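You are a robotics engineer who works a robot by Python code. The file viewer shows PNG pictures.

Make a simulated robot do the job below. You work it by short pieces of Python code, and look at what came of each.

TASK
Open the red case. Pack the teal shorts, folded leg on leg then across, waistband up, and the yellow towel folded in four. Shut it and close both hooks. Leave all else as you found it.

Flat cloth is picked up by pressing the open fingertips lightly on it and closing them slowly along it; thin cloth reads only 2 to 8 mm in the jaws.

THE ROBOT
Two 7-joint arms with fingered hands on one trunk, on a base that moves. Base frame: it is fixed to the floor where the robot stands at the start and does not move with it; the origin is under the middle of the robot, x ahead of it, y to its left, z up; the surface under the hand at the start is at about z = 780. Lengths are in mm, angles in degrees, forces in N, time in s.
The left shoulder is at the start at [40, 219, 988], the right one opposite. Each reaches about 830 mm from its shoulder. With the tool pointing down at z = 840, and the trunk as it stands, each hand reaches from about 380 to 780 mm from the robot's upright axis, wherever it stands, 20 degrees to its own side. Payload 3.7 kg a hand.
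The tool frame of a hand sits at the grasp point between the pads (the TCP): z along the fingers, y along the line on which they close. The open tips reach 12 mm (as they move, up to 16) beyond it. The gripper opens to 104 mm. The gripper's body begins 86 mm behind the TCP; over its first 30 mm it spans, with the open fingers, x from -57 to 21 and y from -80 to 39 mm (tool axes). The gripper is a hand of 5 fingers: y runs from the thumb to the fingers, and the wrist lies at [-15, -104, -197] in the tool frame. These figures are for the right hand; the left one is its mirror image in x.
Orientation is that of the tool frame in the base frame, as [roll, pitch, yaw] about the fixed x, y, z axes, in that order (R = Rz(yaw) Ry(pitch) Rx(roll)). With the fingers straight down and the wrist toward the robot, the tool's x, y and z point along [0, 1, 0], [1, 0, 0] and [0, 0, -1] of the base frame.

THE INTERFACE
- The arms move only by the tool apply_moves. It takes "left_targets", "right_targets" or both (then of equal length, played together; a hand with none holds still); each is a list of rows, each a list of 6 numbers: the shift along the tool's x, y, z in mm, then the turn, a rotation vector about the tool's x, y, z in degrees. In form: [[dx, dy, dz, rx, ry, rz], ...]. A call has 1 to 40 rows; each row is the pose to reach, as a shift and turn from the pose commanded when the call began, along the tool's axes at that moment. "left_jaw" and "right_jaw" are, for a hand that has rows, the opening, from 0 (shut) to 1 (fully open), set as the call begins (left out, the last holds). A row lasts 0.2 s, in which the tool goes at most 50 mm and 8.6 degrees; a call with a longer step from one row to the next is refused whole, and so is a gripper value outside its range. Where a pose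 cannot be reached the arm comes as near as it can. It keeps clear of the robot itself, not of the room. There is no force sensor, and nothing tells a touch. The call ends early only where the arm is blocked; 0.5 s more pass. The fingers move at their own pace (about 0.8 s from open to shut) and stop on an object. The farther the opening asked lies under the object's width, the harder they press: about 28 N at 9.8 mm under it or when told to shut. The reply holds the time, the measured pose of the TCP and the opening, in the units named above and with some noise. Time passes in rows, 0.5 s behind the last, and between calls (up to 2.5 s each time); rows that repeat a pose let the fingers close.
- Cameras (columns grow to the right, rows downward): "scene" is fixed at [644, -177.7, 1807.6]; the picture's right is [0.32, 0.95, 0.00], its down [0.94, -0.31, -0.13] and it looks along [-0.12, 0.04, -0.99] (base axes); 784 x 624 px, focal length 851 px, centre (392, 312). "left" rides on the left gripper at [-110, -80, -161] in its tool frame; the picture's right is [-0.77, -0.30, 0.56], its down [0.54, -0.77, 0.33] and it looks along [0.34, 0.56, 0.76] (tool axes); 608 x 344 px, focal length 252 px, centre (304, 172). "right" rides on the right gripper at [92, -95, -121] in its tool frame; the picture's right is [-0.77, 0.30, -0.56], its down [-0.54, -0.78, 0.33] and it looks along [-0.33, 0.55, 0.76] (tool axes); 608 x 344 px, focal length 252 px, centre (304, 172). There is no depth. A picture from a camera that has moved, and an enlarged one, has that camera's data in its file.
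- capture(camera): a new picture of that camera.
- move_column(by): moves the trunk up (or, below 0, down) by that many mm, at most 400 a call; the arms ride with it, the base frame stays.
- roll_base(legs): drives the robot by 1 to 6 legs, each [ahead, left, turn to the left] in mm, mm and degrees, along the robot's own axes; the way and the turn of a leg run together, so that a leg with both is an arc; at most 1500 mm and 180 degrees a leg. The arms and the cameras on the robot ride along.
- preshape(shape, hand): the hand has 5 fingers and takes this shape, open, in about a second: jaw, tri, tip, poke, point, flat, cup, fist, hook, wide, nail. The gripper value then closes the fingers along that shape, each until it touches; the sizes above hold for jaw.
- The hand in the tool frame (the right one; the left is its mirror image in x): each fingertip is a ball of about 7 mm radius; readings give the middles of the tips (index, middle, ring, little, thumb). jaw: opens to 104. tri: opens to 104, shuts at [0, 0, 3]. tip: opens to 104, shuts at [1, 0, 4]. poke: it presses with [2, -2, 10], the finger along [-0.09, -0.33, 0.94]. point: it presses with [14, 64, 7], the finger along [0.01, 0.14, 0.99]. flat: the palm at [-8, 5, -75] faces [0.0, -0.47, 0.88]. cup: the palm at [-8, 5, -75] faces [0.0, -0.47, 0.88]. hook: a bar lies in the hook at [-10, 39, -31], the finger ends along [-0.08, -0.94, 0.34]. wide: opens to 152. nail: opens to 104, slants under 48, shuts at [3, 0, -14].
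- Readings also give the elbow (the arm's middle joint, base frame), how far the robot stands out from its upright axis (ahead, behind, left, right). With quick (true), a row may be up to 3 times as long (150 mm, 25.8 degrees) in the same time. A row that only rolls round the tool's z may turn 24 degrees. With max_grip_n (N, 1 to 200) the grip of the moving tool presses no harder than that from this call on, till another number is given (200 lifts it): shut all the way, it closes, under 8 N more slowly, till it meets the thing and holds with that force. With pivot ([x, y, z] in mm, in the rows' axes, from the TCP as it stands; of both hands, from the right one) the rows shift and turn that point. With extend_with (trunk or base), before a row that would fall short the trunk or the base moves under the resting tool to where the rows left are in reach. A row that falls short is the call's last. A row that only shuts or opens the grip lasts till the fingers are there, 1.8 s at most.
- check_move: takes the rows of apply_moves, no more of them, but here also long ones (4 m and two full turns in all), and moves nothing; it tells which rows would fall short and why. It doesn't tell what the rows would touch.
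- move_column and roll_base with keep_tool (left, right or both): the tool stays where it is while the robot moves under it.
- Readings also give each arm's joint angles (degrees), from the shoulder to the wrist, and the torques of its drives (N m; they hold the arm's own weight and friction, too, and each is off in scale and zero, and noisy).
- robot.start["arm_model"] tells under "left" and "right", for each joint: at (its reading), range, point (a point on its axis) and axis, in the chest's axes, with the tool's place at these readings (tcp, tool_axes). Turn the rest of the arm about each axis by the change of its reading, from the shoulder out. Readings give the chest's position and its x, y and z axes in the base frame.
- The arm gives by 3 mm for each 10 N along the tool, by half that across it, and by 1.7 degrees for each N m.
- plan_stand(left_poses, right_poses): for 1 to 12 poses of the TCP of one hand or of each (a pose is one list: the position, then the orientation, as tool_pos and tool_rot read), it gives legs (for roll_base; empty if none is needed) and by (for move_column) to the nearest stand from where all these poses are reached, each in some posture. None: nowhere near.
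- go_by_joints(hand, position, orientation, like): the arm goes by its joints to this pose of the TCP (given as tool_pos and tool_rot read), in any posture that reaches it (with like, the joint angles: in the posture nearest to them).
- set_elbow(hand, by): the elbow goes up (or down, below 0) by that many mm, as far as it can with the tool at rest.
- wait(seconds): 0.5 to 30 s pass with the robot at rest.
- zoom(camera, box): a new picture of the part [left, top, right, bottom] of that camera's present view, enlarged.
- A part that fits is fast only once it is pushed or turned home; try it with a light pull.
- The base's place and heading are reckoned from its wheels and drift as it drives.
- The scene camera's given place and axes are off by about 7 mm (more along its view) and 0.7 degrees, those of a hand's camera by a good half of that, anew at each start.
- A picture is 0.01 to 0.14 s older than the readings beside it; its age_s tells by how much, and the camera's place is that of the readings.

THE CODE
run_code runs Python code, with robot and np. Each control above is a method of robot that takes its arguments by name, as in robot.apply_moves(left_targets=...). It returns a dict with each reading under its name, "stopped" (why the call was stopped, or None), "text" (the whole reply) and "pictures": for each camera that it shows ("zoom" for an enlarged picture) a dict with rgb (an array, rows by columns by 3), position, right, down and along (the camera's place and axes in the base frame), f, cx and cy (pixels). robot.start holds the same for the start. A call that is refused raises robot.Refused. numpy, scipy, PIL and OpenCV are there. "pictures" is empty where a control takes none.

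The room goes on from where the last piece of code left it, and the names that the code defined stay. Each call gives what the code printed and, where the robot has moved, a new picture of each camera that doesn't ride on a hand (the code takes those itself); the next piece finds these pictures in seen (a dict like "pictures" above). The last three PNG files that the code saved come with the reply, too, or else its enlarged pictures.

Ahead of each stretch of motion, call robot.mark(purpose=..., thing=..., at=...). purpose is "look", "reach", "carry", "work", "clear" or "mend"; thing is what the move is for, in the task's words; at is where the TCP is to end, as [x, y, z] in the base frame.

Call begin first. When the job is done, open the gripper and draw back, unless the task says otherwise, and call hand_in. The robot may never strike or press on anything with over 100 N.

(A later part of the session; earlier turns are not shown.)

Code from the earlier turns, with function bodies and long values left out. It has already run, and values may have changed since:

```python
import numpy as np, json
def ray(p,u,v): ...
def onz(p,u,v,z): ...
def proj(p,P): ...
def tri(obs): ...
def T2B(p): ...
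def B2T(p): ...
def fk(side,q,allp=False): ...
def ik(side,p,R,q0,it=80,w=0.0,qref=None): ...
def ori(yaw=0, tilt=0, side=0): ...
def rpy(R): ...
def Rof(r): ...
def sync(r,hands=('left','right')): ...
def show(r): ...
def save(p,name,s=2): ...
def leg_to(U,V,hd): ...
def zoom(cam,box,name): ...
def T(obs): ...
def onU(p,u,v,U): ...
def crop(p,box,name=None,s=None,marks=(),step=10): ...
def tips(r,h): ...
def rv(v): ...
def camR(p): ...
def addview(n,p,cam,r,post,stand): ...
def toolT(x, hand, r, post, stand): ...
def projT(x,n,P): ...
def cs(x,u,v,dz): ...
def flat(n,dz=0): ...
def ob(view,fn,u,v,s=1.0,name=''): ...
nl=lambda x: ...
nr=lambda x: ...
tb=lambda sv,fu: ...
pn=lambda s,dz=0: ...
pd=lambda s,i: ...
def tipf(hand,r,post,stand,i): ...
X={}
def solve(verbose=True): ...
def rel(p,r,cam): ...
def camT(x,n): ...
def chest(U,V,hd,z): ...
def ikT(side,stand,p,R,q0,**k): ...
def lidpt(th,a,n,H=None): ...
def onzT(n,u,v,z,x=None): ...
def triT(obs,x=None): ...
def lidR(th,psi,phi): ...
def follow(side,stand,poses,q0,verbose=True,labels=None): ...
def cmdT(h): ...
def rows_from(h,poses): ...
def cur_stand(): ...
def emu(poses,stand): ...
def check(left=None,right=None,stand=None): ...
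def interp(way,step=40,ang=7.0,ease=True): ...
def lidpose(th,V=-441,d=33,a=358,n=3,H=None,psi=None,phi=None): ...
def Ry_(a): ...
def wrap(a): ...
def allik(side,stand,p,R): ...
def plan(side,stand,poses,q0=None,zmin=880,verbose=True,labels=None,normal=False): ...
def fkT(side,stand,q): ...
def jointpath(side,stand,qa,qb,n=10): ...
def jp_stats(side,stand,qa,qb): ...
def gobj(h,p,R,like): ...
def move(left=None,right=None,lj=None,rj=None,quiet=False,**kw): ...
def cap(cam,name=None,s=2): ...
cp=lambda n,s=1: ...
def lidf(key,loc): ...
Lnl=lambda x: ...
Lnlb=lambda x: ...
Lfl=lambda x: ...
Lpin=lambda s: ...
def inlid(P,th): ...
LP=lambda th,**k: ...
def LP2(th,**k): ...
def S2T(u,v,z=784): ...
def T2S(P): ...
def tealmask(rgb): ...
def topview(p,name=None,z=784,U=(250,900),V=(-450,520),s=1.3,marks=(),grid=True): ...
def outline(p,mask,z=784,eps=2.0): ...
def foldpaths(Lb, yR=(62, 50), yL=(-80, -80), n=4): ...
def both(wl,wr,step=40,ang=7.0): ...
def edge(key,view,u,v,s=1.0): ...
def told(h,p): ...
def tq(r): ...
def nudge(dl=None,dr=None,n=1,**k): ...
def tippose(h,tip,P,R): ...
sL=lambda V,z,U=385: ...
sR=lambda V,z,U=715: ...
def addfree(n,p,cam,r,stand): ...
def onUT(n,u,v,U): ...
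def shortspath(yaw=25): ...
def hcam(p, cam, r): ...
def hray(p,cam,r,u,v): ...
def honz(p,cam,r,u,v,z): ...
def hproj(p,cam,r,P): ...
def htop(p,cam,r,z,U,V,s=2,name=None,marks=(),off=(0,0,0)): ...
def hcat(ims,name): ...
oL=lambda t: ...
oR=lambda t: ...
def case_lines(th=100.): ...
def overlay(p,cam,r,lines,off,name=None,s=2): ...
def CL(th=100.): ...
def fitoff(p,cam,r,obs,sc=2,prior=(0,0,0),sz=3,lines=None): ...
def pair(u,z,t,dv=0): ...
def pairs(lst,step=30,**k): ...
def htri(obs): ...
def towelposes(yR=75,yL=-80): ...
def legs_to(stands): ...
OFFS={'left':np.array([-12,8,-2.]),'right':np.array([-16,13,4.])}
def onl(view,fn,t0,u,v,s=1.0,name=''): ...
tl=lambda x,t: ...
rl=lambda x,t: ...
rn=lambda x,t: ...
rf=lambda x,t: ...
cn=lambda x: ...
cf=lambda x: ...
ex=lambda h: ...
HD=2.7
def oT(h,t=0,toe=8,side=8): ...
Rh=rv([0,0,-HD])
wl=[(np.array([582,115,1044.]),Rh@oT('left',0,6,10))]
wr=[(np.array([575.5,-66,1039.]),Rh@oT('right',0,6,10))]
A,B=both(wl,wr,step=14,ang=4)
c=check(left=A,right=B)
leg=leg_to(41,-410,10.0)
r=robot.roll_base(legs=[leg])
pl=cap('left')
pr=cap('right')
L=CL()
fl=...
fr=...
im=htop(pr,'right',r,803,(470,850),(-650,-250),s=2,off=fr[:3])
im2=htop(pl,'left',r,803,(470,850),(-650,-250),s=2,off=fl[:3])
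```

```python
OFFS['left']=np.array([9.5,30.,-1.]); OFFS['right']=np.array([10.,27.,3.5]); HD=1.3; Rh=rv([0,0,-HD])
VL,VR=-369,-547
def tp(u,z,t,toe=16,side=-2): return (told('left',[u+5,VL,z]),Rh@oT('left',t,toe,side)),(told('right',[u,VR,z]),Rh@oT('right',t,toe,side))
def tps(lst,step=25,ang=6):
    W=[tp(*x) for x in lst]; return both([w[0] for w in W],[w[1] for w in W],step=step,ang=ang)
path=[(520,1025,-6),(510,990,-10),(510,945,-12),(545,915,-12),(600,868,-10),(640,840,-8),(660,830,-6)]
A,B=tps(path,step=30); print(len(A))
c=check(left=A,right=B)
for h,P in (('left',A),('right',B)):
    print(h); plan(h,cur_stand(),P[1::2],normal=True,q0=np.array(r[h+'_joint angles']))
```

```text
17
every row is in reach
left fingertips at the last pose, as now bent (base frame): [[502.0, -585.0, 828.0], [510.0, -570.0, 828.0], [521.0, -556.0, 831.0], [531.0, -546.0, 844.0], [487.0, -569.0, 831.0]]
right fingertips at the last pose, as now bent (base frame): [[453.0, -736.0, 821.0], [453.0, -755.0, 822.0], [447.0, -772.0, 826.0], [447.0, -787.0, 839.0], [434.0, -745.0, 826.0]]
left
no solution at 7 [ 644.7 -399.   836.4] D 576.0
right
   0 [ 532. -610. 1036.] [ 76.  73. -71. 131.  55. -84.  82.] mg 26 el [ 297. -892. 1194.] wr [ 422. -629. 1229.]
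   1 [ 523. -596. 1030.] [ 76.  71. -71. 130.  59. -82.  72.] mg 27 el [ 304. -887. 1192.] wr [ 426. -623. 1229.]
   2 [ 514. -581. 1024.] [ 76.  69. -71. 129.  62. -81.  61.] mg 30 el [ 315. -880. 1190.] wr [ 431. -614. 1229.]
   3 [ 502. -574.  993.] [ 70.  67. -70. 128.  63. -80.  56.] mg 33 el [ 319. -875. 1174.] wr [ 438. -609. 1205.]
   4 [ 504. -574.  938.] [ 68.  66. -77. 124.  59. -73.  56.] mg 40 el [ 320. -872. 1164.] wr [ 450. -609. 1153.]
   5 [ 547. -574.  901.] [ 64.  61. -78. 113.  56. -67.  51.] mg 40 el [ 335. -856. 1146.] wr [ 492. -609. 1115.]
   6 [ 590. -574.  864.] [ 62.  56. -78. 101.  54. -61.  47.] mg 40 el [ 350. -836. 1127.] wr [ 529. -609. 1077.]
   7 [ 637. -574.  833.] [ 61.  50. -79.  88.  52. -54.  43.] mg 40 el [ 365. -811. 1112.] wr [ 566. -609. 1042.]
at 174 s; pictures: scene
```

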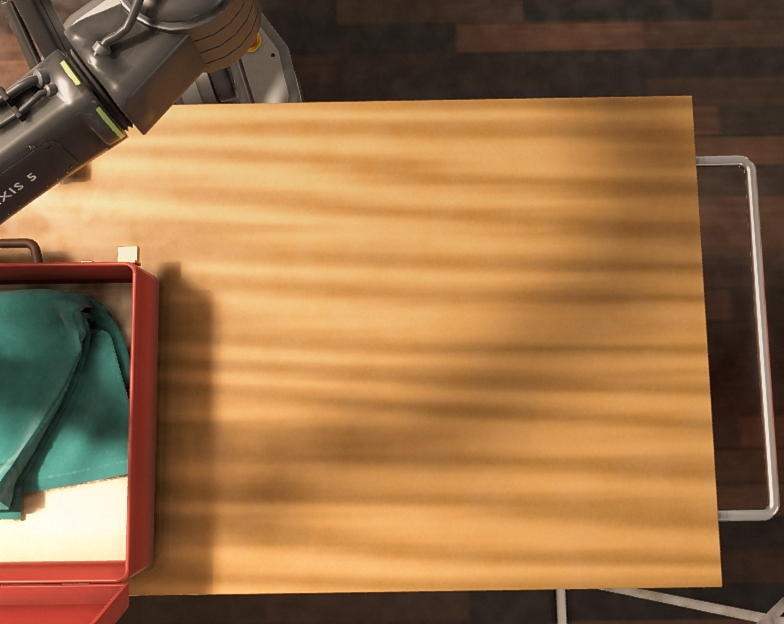

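```python
robot.mark(purpose='carry',thing='yellow towel',at=[float(v) for v in T2B(tp(660,830,-6)[1][0])])
A,B=tps([(520,1025,-6),(510,990,-10),(510,965,-12)],step=22,ang=5)
r=move(left=A,right=B); tq(r)
pl=cap('left','l.png'); pr=cap('right','r.png')
```

```text
t 177.1 stopped: None | base [-78.5, -411.8, -6.7] T [  49.  -416.3] chest z 1214.2
  left T [ 504.3 -402.   966.7] rpyT [-168.2    1.3   72.7] w 0.0 q [  94.7   11.5 -101.4   96.9   70.8  -65.3   64.2] elbowT [ 349.8  -92.  1237.1]
  right T [ 499.1 -575.2  961.9] rpyT [-168.3   -1.7  105. ] w 0.0 q [ 74.   66.7 -79.5 125.7  62.3 -74.4  57. ] elbowT [ 317.1 -876.1 1178.8]
   err left [-1.2 -3.   0.7] w 0.0
   err right [-0.9 -1.2  0.4] w 0.0
left tq [21.83, 0.56, 4.02, -0.76, -0.88, -0.34, -0.09] tips [[-5.9, 1.2, 4.7], [10.3, -0.1, 3.8], [27.6, 1.3, 0.1], [42.2, 1.7, -11.3], [-1.5, -19.1, 3.2]]
right tq [9.0, 3.85, 6.26, 0.1, -0.72, -0.37, -0.25] tips [[7.0, 6.8, 5.3], [-10.2, 6.8, 3.5], [-28.1, 0.5, 0.7], [-42.4, 2.3, -12.0], [0.2, -12.4, 3.7]]
at 178 s; pictures: scene, l.png, r.png
```

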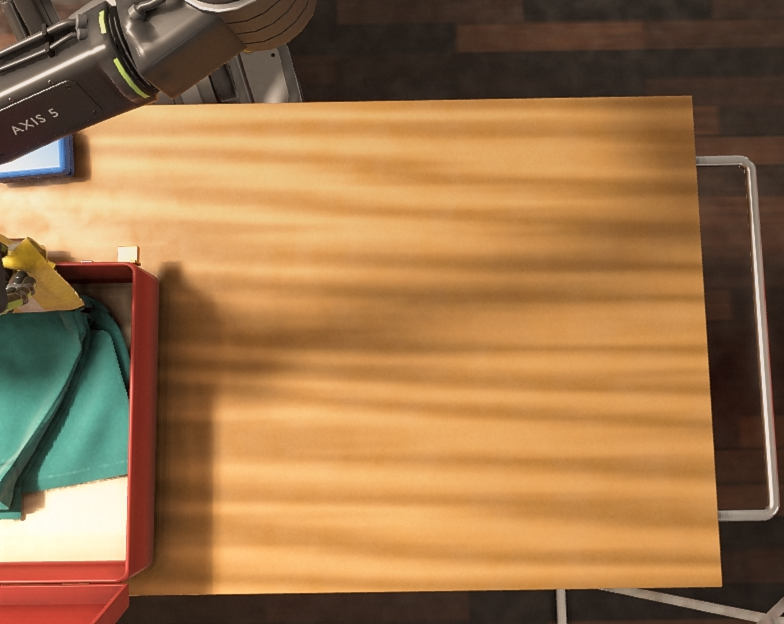

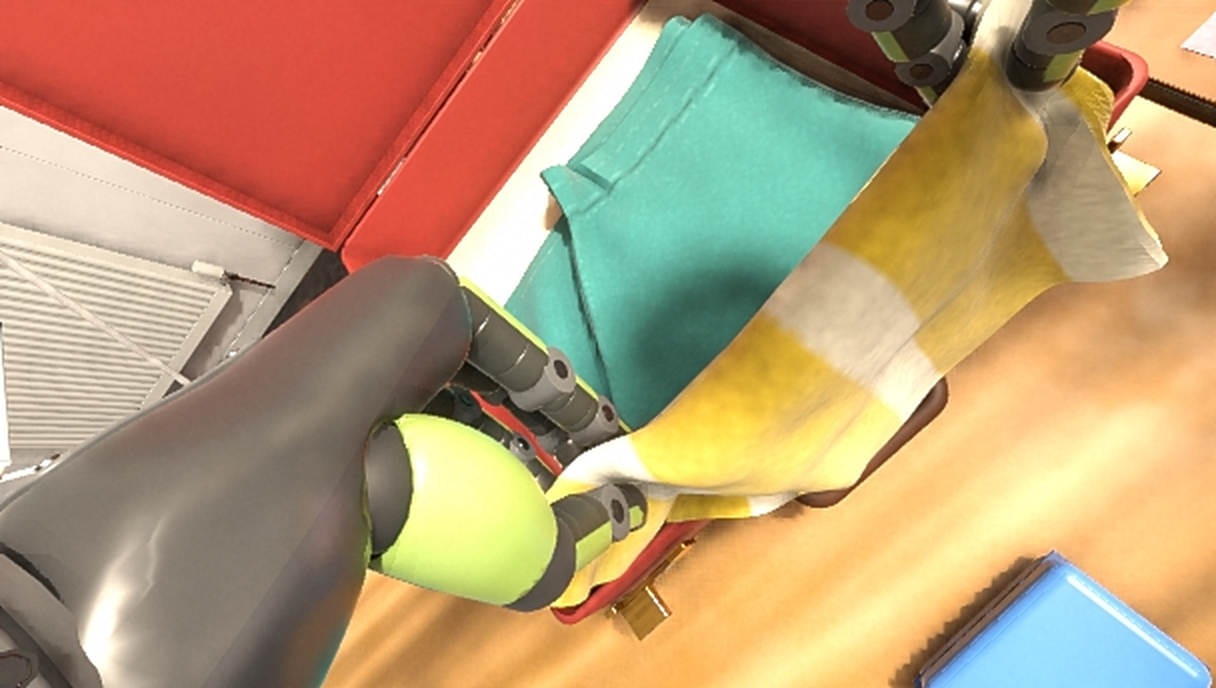

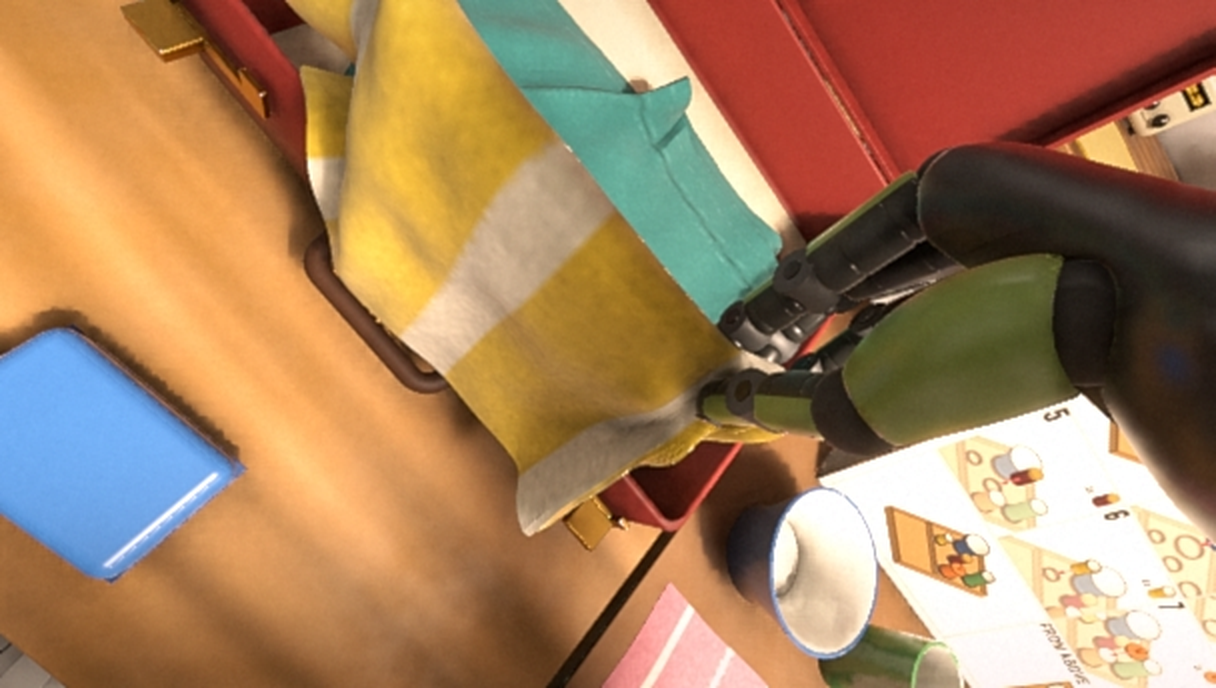

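```python
zoom('scene',[0,210,160,337],'z1.png'); zoom('left',[260,190,460,330],'z2.png'); zoom('right',[40,0,280,170],'z3.png')
```

```text
at 178 s; pictures: z1.png, z2.png, z3.png
```

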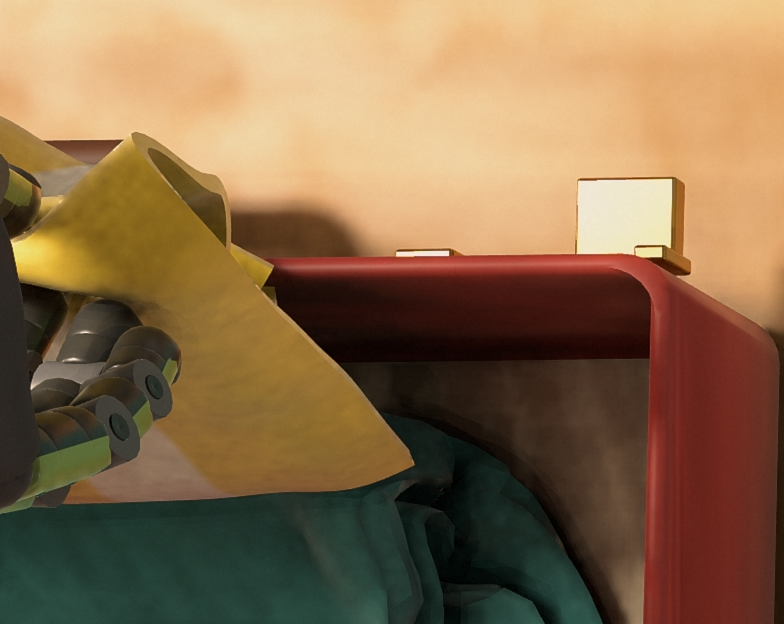

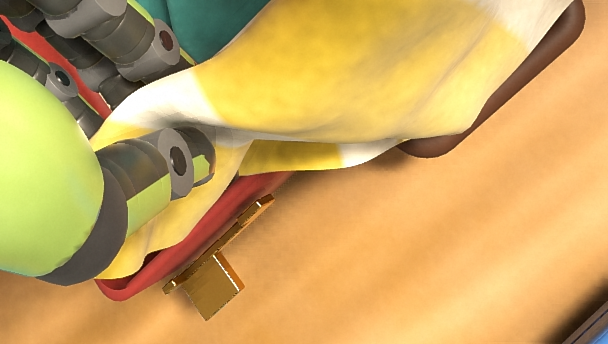

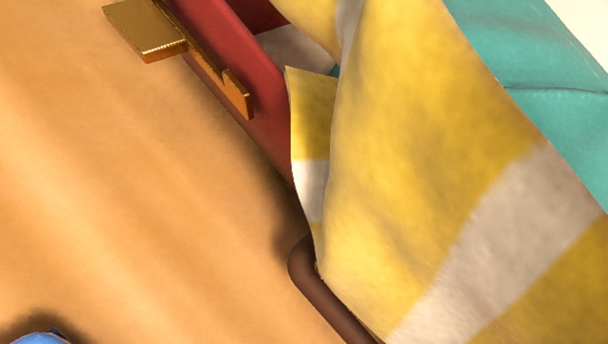

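```python
A,B=tps([(503,940,-20),(530,928,-20),(565,905,-17)],step=16,ang=4); print(len(A))
c=check(left=A,right=B)
if 'every' in c['text']:
    r=move(left=A,right=B)
    pl=cap('left','l.png'); pr=cap('right','r.png'); zoom('scene',[0,210,200,370],'z1.png')
```

```text
8
every row is in reach
left fingertips at the last pose, as now bent (base frame): [[410.0, -555.0, 903.0], [418.0, -542.0, 902.0], [430.0, -528.0, 904.0], [442.0, -518.0, 916.0], [397.0, -540.0, 909.0]]
right fingertips at the last pose, as now bent (base frame): [[361.0, -709.0, 895.0], [360.0, -726.0, 896.0], [355.0, -744.0, 899.0], [359.0, -759.0, 911.0], [343.0, -714.0, 902.0]]
t 180.0 stopped: None | base [-78.5, -411.8, -6.7] T [  49.  -416.3] chest z 1215.3
  left T [ 559.4 -401.9  906.8] rpyT [-163.1    2.7   72.7] w 0.0 q [  86.7    4.5 -102.4   74.    77.1  -60.6   47.4] elbowT [ 359.3 -128.7 1193. ]
  right T [ 553.5 -575.4  901.3] rpyT [-163.    -3.3  104.8] w 0.0 q [ 69.3  58.5 -81.1 106.2  65.  -68.   46.5] elbowT [ 344.9 -847.6 1153.9]
   err left [-1.1 -2.9  0.8] w 0.0
   err right [-1.5 -1.4 -0.2] w 0.0
at 180 s; pictures: scene, l.png, r.png, z1.png
```

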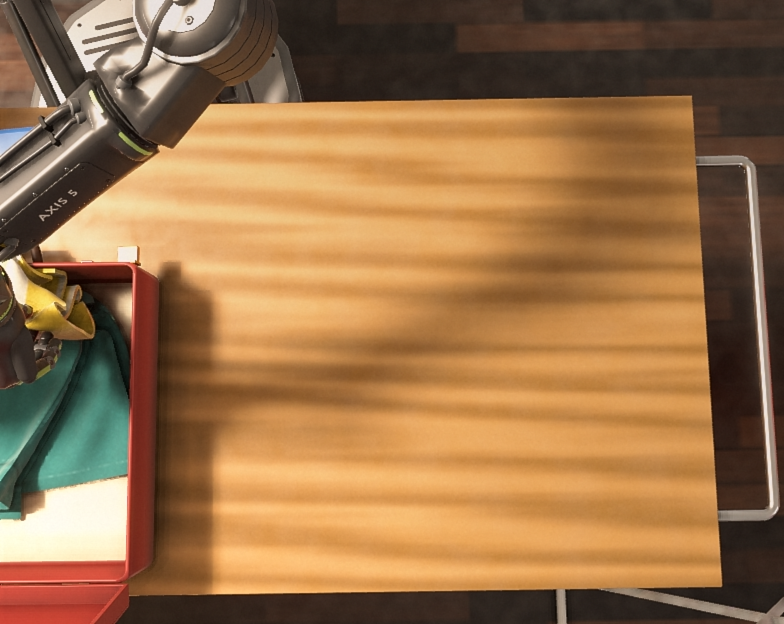

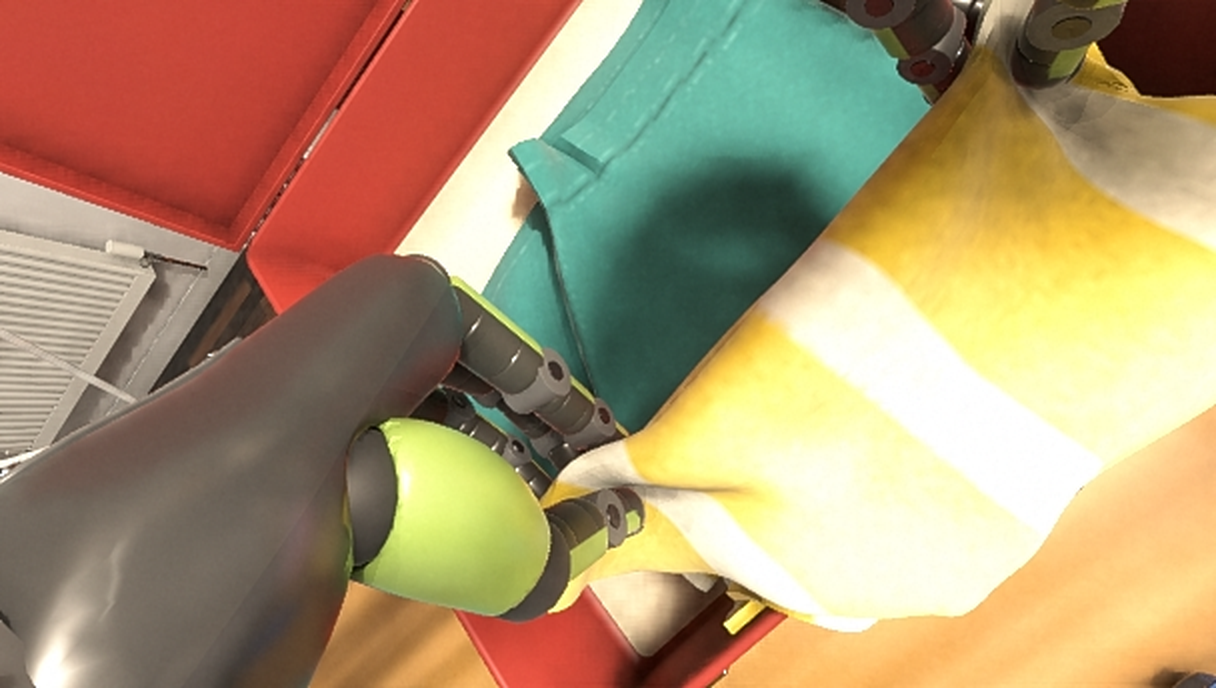

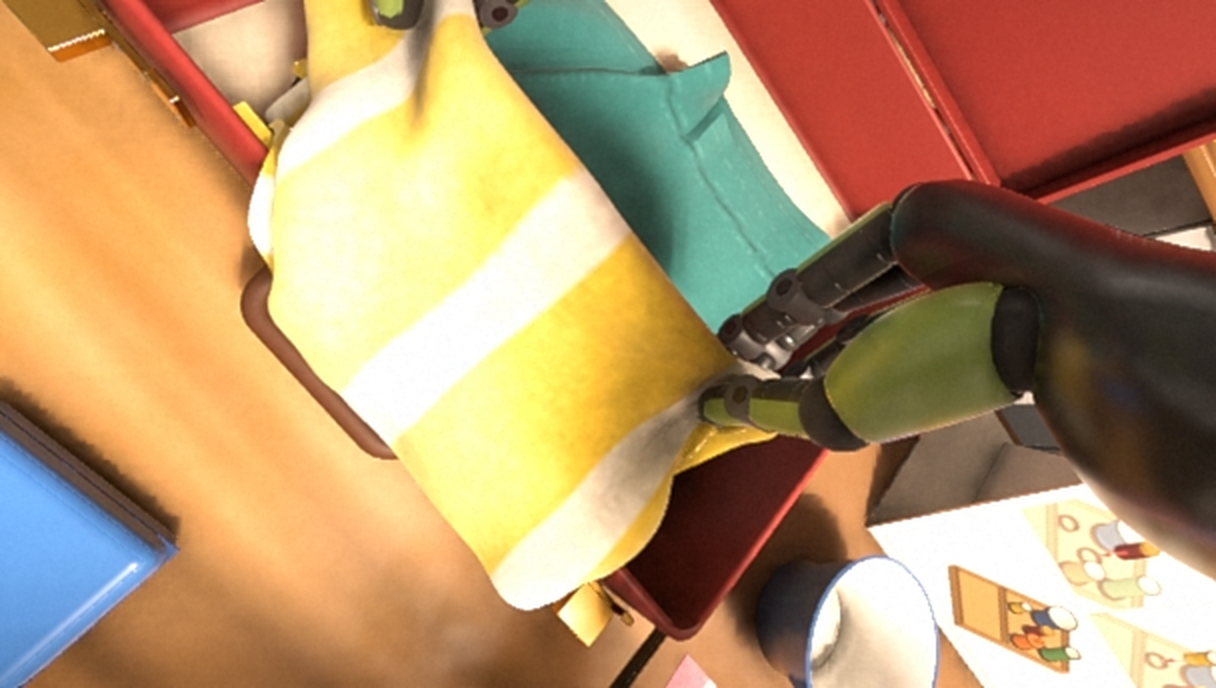

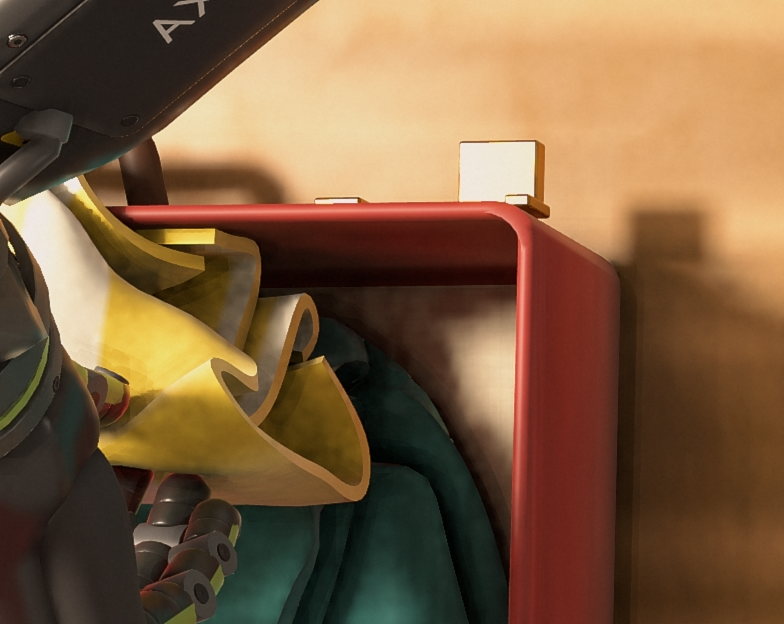

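```python
zs=zoom('scene',[10,245,130,341],'z1.png'); zl=zoom('left',[260,240,440,342],'z2.png'); zr=zoom('right',[80,0,260,102],'z3.png')
for nm,obs in (('inner near corner',[(pl,'left',r,OFFS['left'],730/2,628/2),(pr,'right',r,OFFS['right'],240/2,105/2)]),):
    print(nm,htri(obs))
for nm,(x,y) in dict(a=(215,237),b=(258,247),c=(245,345),d=(255,420),e=(305,297),f=(325,360),g=(360,495),h=(215,360),i=(205,265)).items():
    print(nm,[np.round(S2T(x/3.92,210+y/3.92,z)) for z in (800,840,880)])
```

```text
inner near corner (array([ 500.8, -357.6,  872.7]), array([4.3, 4.3]))
a [array([ 478., -390.,  800.]), array([ 486., -374.,  840.]), array([ 493., -358.,  880.])]
b [array([ 482., -377.,  800.]), array([ 489., -361.,  840.]), array([ 496., -345.,  880.])]
c [array([ 512., -380.,  800.]), array([ 518., -364.,  840.]), array([ 524., -348.,  880.])]
d [array([ 535., -377.,  800.]), array([ 541., -361.,  840.]), array([ 546., -345.,  880.])]
e [array([ 498., -362.,  800.]), array([ 504., -347.,  840.]), array([ 511., -332.,  880.])]
f [array([ 517., -355.,  800.]), array([ 523., -340.,  840.]), array([ 529., -326.,  880.])]
g [array([ 559., -344.,  800.]), array([ 564., -329.,  840.]), array([ 568., -315.,  880.])]
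h [array([ 517., -389.,  800.]), array([ 522., -373.,  840.]), array([ 528., -357.,  880.])]
i [array([ 487., -393.,  800.]), array([ 494., -377.,  840.]), array([ 501., -360.,  880.])]
at 180 s; pictures: z1.png, z2.png, z3.png
```

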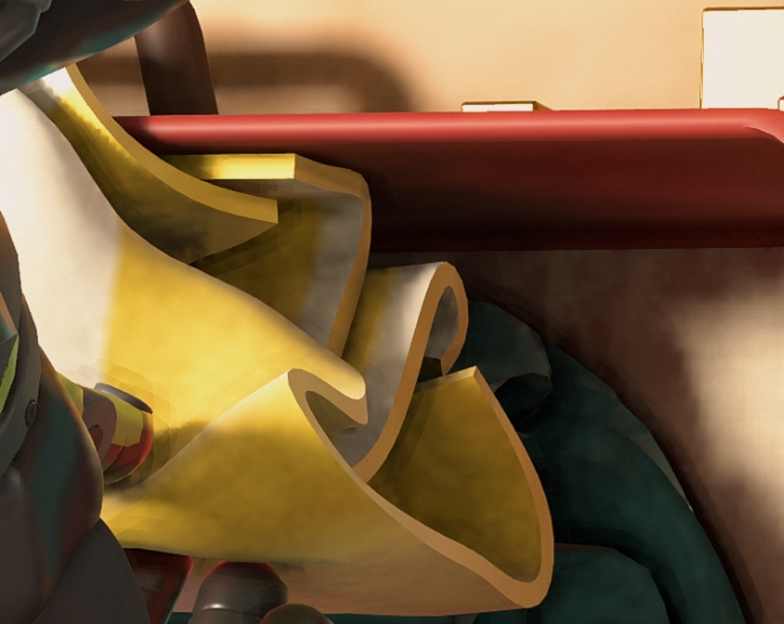

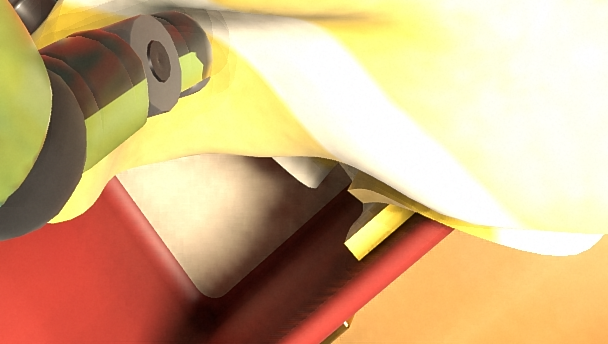

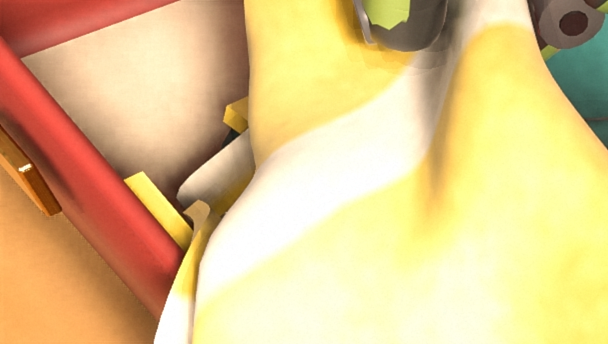

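```python
A,B=tps([(610,878,-13),(650,852,-8),(680,838,-3)],step=18,ang=4); print(len(A))
c=check(left=A,right=B)
if 'every' in c['text']:
    r=move(left=A,right=B)
    pl=cap('left','l.png'); pr=cap('right','r.png'); zoom('scene',[0,250,220,470],'z1.png')
```

```text
9
every row is in reach
left fingertips at the last pose, as now bent (base frame): [[521.0, -590.0, 836.0], [529.0, -576.0, 836.0], [540.0, -562.0, 839.0], [550.0, -552.0, 853.0], [507.0, -575.0, 838.0]]
right fingertips at the last pose, as now bent (base frame): [[472.0, -744.0, 830.0], [471.0, -761.0, 831.0], [465.0, -778.0, 835.0], [466.0, -793.0, 848.0], [453.0, -749.0, 832.0]]
t 182.5 stopped: None | base [-78.5, -411.8, -6.7] T [  49.  -416.3] chest z 1214.5
  left T [ 675.  -401.6  839.7] rpyT [-176.5   -1.5   72.4] w 0.0 q [ 72.2  -8.4 -92.8  38.6  61.3 -46.   29.1] elbowT [ 352.2 -202.6 1119.1]
  right T [ 668.8 -575.9  834.7] rpyT [-176.5    0.8  104.9] w 0.0 q [ 64.7  47.8 -83.9  83.1  50.6 -48.9  43.3] elbowT [ 372.6 -803.1 1120. ]
   err left [-0.5 -2.6  0.7] w 0.0
   err right [-1.2 -1.9  0.2] w 0.0
at 183 s; pictures: scene, l.png, r.png, z1.png
```

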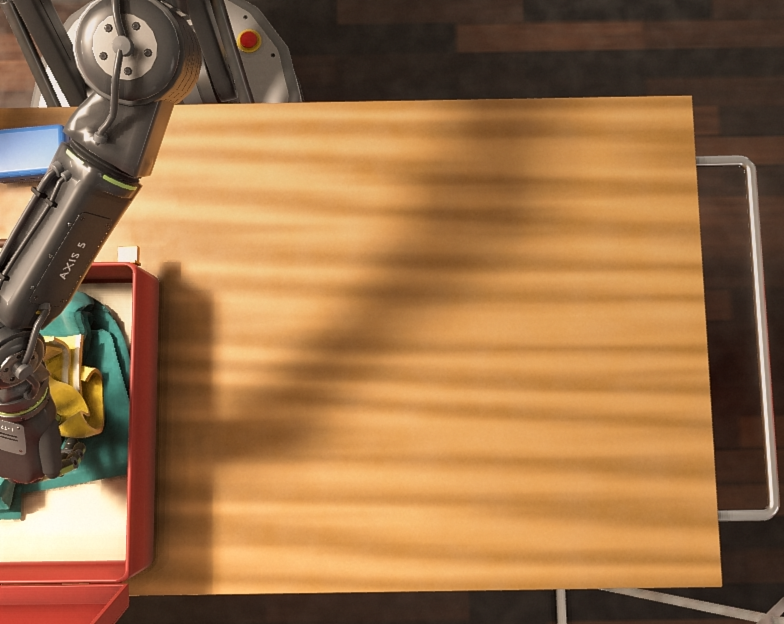

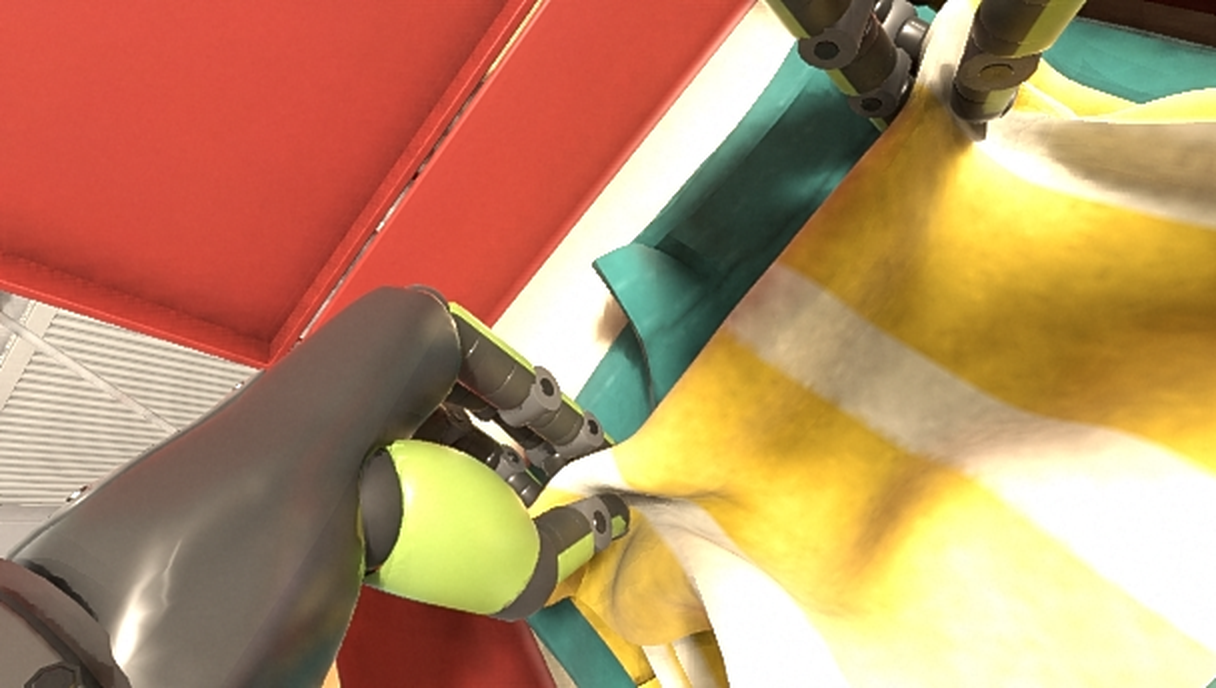

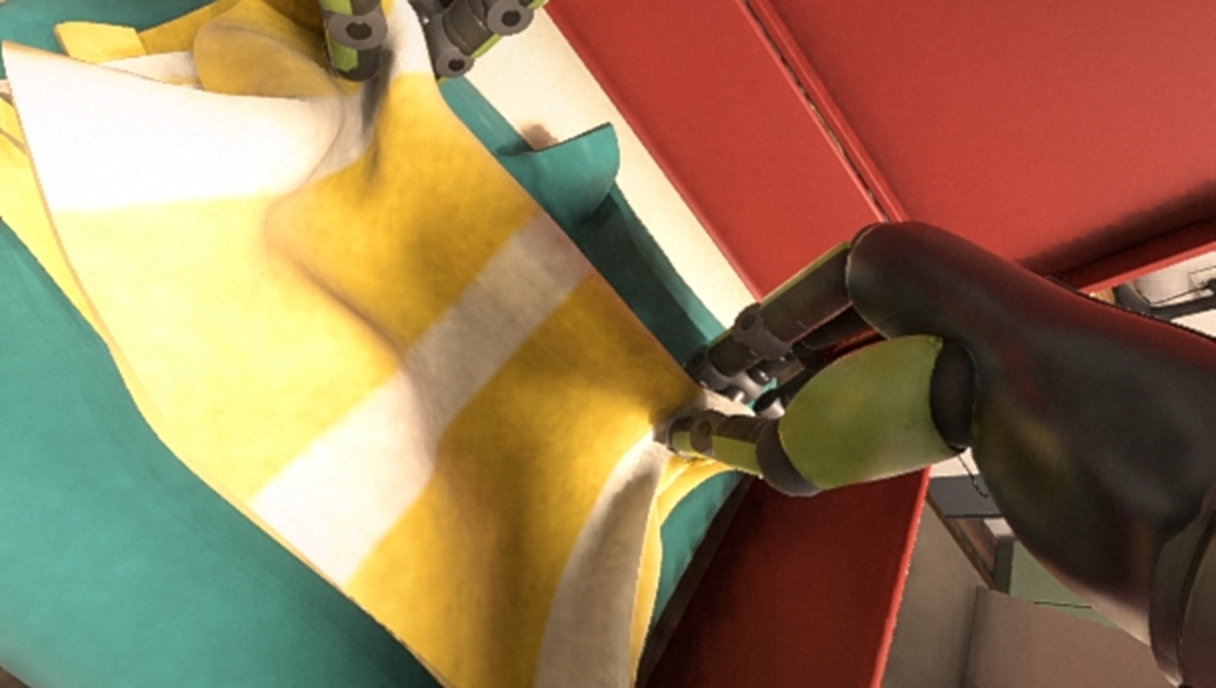

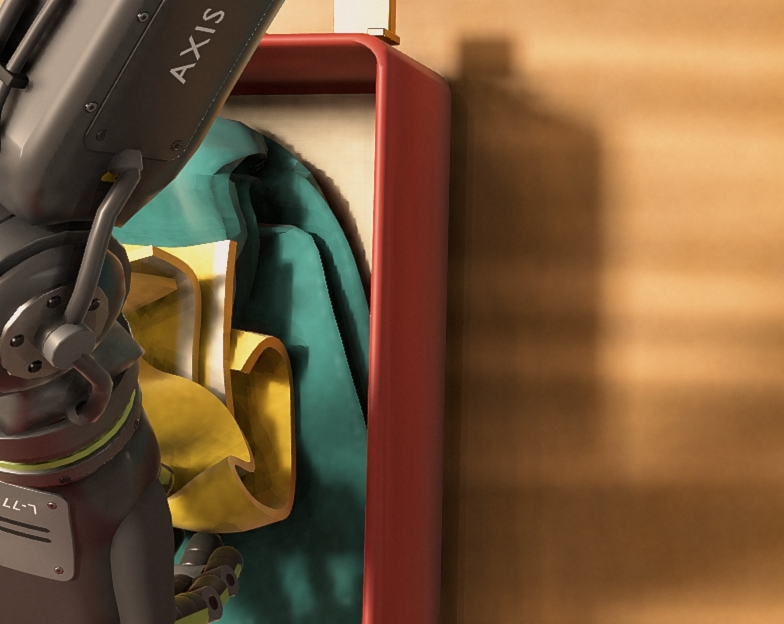

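```python
zs=zoom('scene',[10,320,160,440],'z1.png'); zl=zoom('left',[240,220,456,342],'z2.png'); zr=zoom('right',[0,0,220,124],'z3.png')
```

```text
at 183 s; pictures: z1.png, z2.png, z3.png
```

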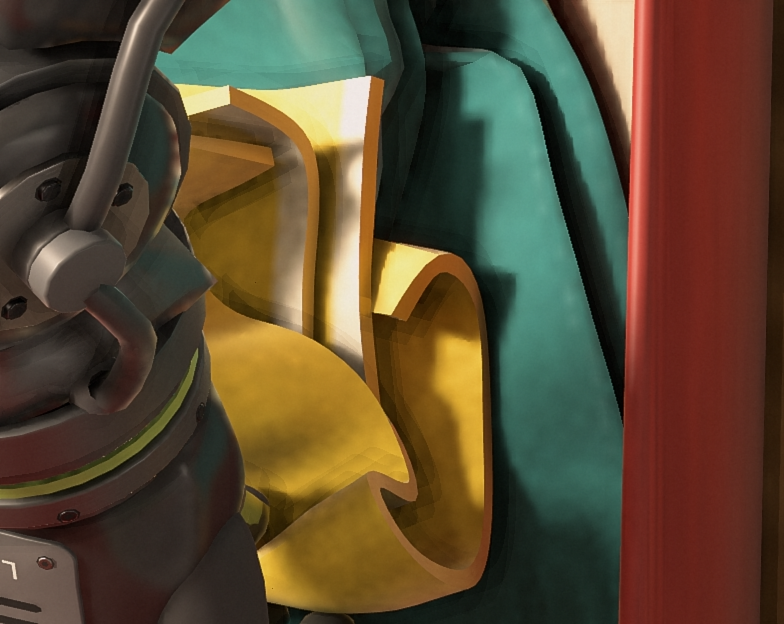

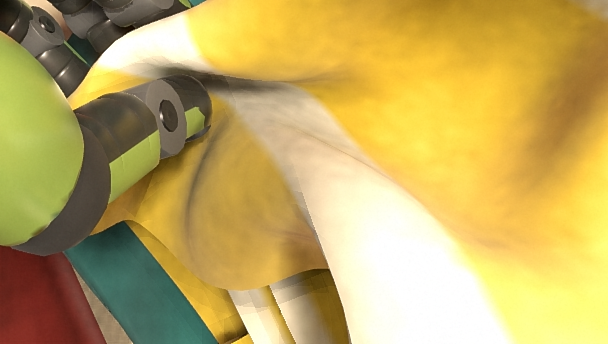

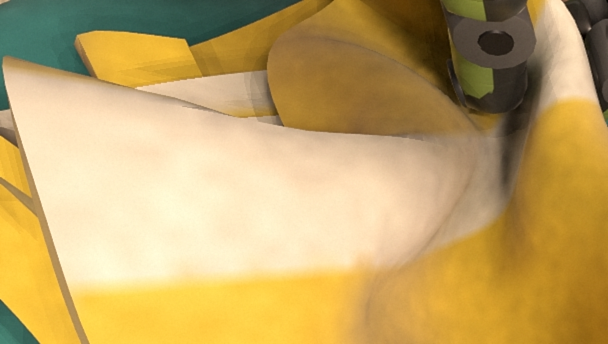

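```python
full=[(686,880,8),(695,930,22),(708,978,38),(705,940,38),(665,900,30),(625,868,20),(590,845,10),(565,832,3)]
A,B=tps(full,step=25,ang=6); print(len(A))
c=check(left=A,right=B)
for h,P in (('left',A),('right',B)):
    print(h); plan(h,cur_stand(),P[3::2],normal=False,q0=np.array(r[h+'_joint angles']))
```

```text
17
every row is in reach
left fingertips at the last pose, as now bent (base frame): [[412.0, -557.0, 829.0], [421.0, -543.0, 829.0], [431.0, -528.0, 834.0], [439.0, -517.0, 848.0], [399.0, -541.0, 830.0]]
right fingertips at the last pose, as now bent (base frame): [[363.0, -709.0, 824.0], [362.0, -728.0, 825.0], [356.0, -744.0, 829.0], [355.0, -758.0, 843.0], [344.0, -714.0, 825.0]]
left
   0 [ 688. -399.  914.] [ 70.   3. -85.  66.  26. -49.  52.] mg 26 el [ 345. -140. 1106.] wr [ 537. -359. 1075.]
   1 [ 696. -399.  952.] [ 67.   6. -82.  73.   9. -50.  58.] mg 29 el [ 337. -127. 1093.] wr [ 517. -359. 1079.]
   2 [ 703. -399.  968.] [ 63.   6. -79.  76.  -6. -49.  63.] mg 29 el [ 327. -125. 1074.] wr [ 505. -358. 1065.]
   3 [ 685. -399.  926.] [ 60.   7. -81.  76.  -7. -49.  65.] mg 30 el [ 318. -124. 1058.] wr [ 494. -358. 1034.]
   4 [ 650. -399.  893.] [ 58.   8. -82.  80.   0. -53.  62.] mg 31 el [ 311. -116. 1049.] wr [ 474. -359. 1025.]
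   5 [ 612. -399.  863.] [ 57.  10. -82.  83.  11. -58.  57.] mg 33 el [ 307. -111. 1046.] wr [ 461. -359. 1024.]
   6 [ 571. -399.  838.] [ 57.  10. -82.  85.  23. -63.  53.] mg 33 el [ 306. -108. 1046.] wr [ 456. -360. 1026.]
right
   0 [ 682. -574.  910.] [ 61.  55. -79. 100.  22. -50.  61.] mg 40 el [ 352. -834. 1124.] wr [ 530. -607. 1071.]
   1 [ 691. -574.  947.] [ 60.  57. -78. 105.   6. -51.  70.] mg 40 el [ 344. -843. 1125.] wr [ 509. -606. 1074.]
   2 [ 697. -574.  964.] [ 57.  57. -77. 107.  -8. -52.  78.] mg 40 el [ 338. -845. 1117.] wr [ 498. -606. 1061.]
   3 [ 680. -574.  921.] [ 51.  57. -76. 106. -11. -51.  80.] mg 40 el [ 330. -844. 1100.] wr [ 486. -606. 1029.]
   4 [ 645. -574.  888.] [ 48.  58. -76. 109.  -4. -53.  76.] mg 40 el [ 321. -850. 1095.] wr [ 467. -606. 1020.]
   5 [ 606. -574.  859.] [ 46.  59. -75. 112.   7. -55.  71.] mg 40 el [ 314. -854. 1094.] wr [ 454. -607. 1019.]
   6 [ 565. -574.  834.] [ 46.  59. -74. 113.  20. -57.  65.] mg 40 el [ 311. -857. 1095.] wr [ 448. -608. 1022.]
at 183 s; pictures: scene
```

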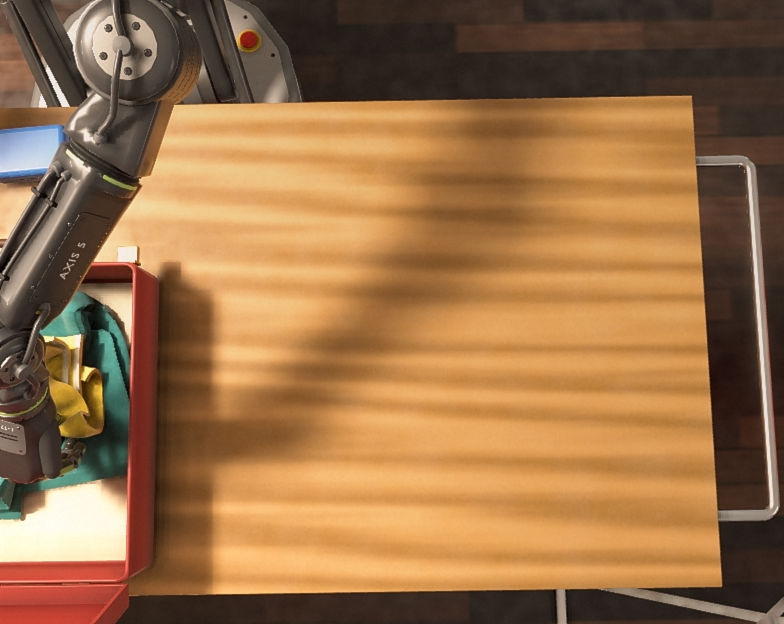

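```python
robot.mark(purpose='mend',thing='yellow towel',at=[float(v) for v in T2B(tp(565,832,3)[1][0])])
A,B=tps([(686,885,8),(695,935,22),(706,975,38)],step=28,ang=6.5); print(len(A))
r=move(left=A,right=B)
pl=cap('left','l.png'); pr=cap('right','r.png'); zoom('scene',[0,340,220,560],'z1.png')
```

```text
8
t 184.8 stopped: None | base [-78.5, -411.8, -6.7] T [  49.  -416.3] chest z 1214.2
  left T [ 700.3 -402.3  976.5] rpyT [143.4 -11.2  77.2] w 0.0 q [ 72.    7.5 -90.9  77.7  -2.  -50.9  74.4] elbowT [ 341.5 -115.6 1115.9]
  right T [ 695.4 -576.1  971.9] rpyT [143.4  11.3 100.5] w 0.0 q [ 56.7  57.8 -75.1 107.9  -6.5 -51.9  75.4] elbowT [ 331.4 -847.5 1117.1]
   err left [-1.2 -3.3  0.5] w 0.0
   err right [-0.6 -2.1  0.4] w 0.0
at 186 s; pictures: scene, l.png, r.png, z1.png
```

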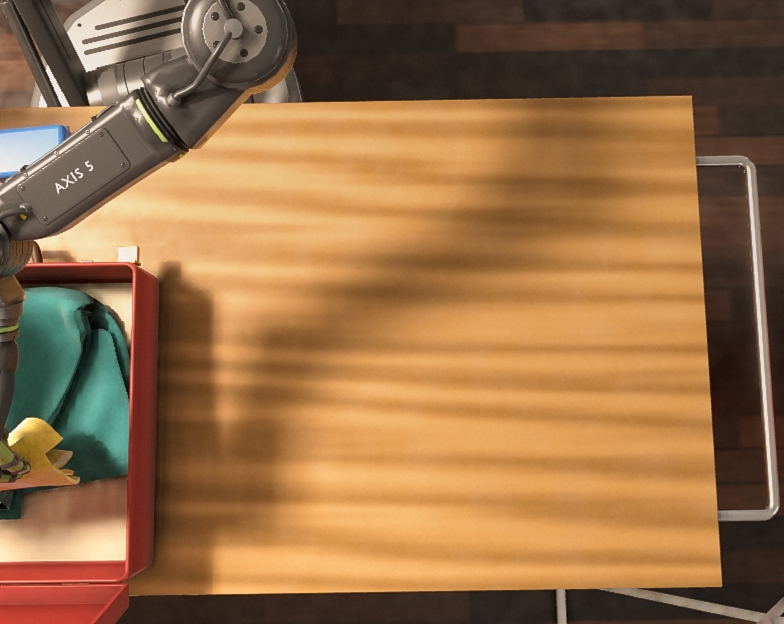

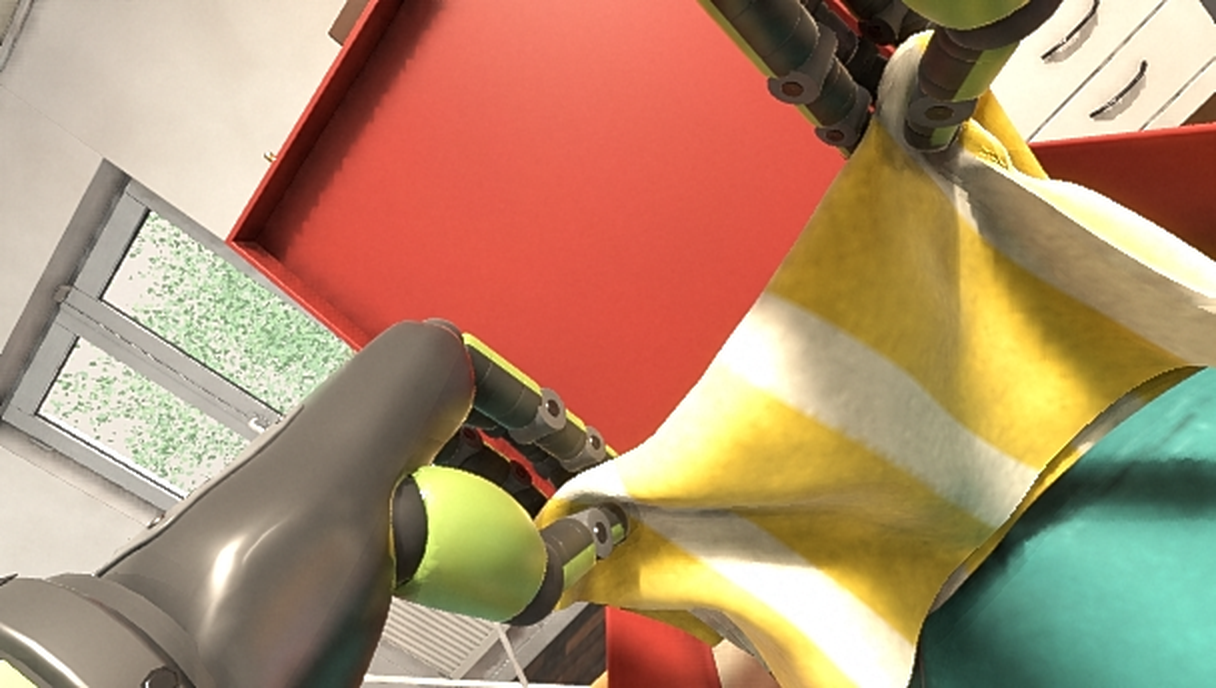

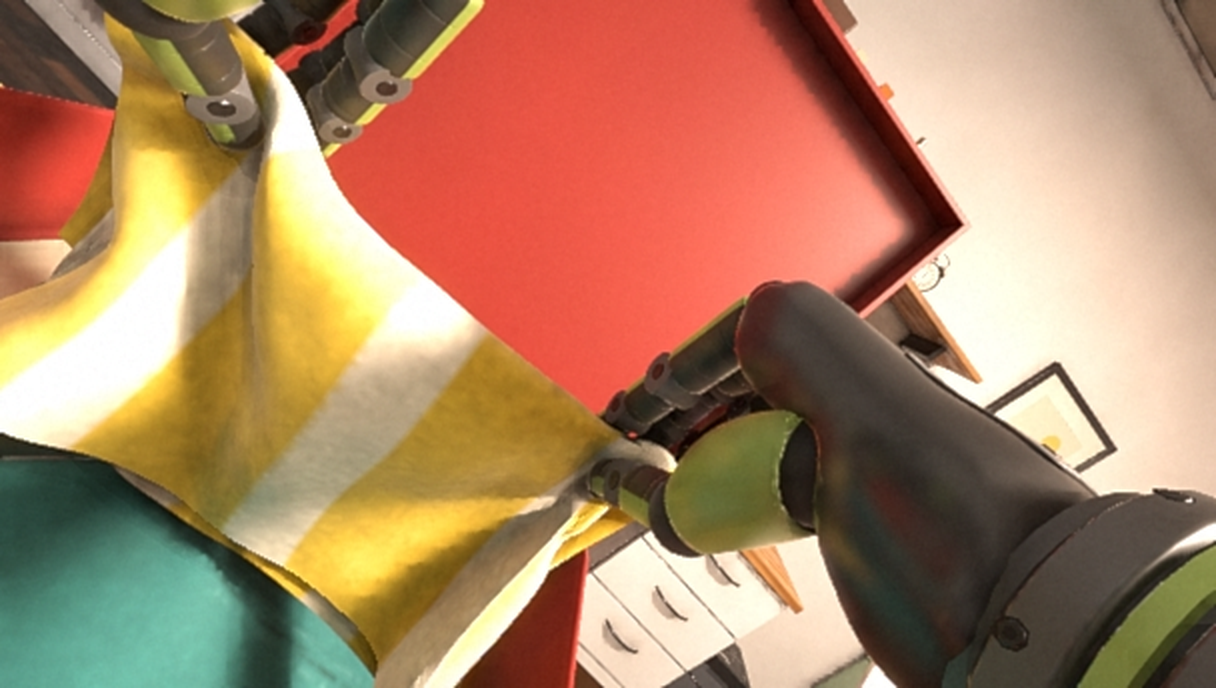

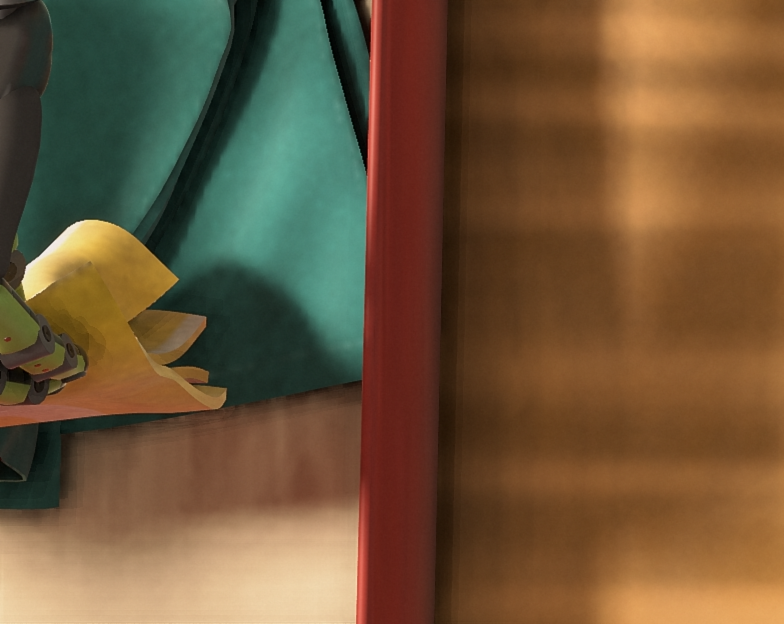

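```python
sc=220/784
print('mid',htri([(pl,'left',r,OFFS['left'],995/2,528/2),(pr,'right',r,OFFS['right'],226/2,532/2)]))
print('mid2',htri([(pl,'left',r,OFFS['left'],1037/2,472/2),(pr,'right',r,OFFS['right'],288/2,562/2)]))
print('right stripe inner edge',htri([(pl,'left',r,OFFS['left'],1185/2,366/2),(pr,'right',r,OFFS['right'],378/2,660/2)]))
print('left stripe inner edge',htri([(pl,'left',r,OFFS['left'],915/2,650/2),(pr,'right',r,OFFS['right'],78/2,445/2)]))
for nm,(x,y) in dict(crest=(90,221),c4=(178,280),c3=(205,318),c2=(208,375),c1=(226,390),faredge=(60,420)).items():
    print(nm,[np.round(S2T(x*sc,340+y*sc,z)) for z in (835,860)])
```

```text
mid (array([ 893.6, -474. ,  598.3]), array([1.2, 1.2]))
mid2 (array([ 847.4, -521.3,  668.8]), array([0.4, 0.4]))
right stripe inner edge (array([ 757.5, -587. ,  761.5]), array([1., 1.]))
left stripe inner edge (array([ 829.6, -363.8,  646. ]), array([1.9, 1.9]))
crest [array([ 637., -406.,  835.]), array([ 637., -395.,  860.])]
c4 [array([ 656., -378.,  835.]), array([ 656., -367.,  860.])]
c3 [array([ 669., -369.,  835.]), array([ 668., -359.,  860.])]
c2 [array([ 687., -367.,  835.]), array([ 686., -357.,  860.])]
c1 [array([ 692., -361.,  835.]), array([ 691., -351.,  860.])]
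faredge [array([ 700., -414.,  835.]), array([ 699., -403.,  860.])]
at 186 s; pictures: none, as the robot has not moved
```

```python
for p,h in ((pl,'left'),(pr,'right')):
    tR=Rof(r[h+'_tool_rot']); print(h,tR.T@(np.array(p['position'])-np.array(r[h+'_tool_pos'])),tR.T@np.array(p['along']),p['f'],p['cx'],p['cy'],hcam(p,h,r)[0]+OFFS[h], X[h])
overlay(pl,'left',r,list(CL().values()),OFFS['left'],'l.png'); overlay(pr,'right',r,list(CL().values()),OFFS['right'],'r.png')
for h,p in (('left',pl),('right',pr)):
    for g in ('left','right'):
        print(h,'sees thumb of',g,2*hproj(p,h,r,B2T(tips(r,g)[4])+OFFS[g]-OFFS[h]))
```

```text
left [-103.4  -79.5 -170.5] [0.3 0.6 0.8] 252.1 304.0 172.0 [ 531.3 -450.7 1044.6] [ 3.   7.5  4.5  0.3 -0.2  0.3]
right [  95.4  -77.9 -160.3] [-0.3  0.6  0.8] 252.1 304.0 172.0 [ 526.6 -472.8 1036.3] [-1.8 -3.9 -1.1  0.1 -0.1 -0.5]
left sees thumb of left [608.3 524. ]
left sees thumb of right [967.5 120.6]
right sees thumb of left [225.9  80.1]
right sees thumb of right [607.6 478.9]
at 186 s; pictures: l.png, r.png
```

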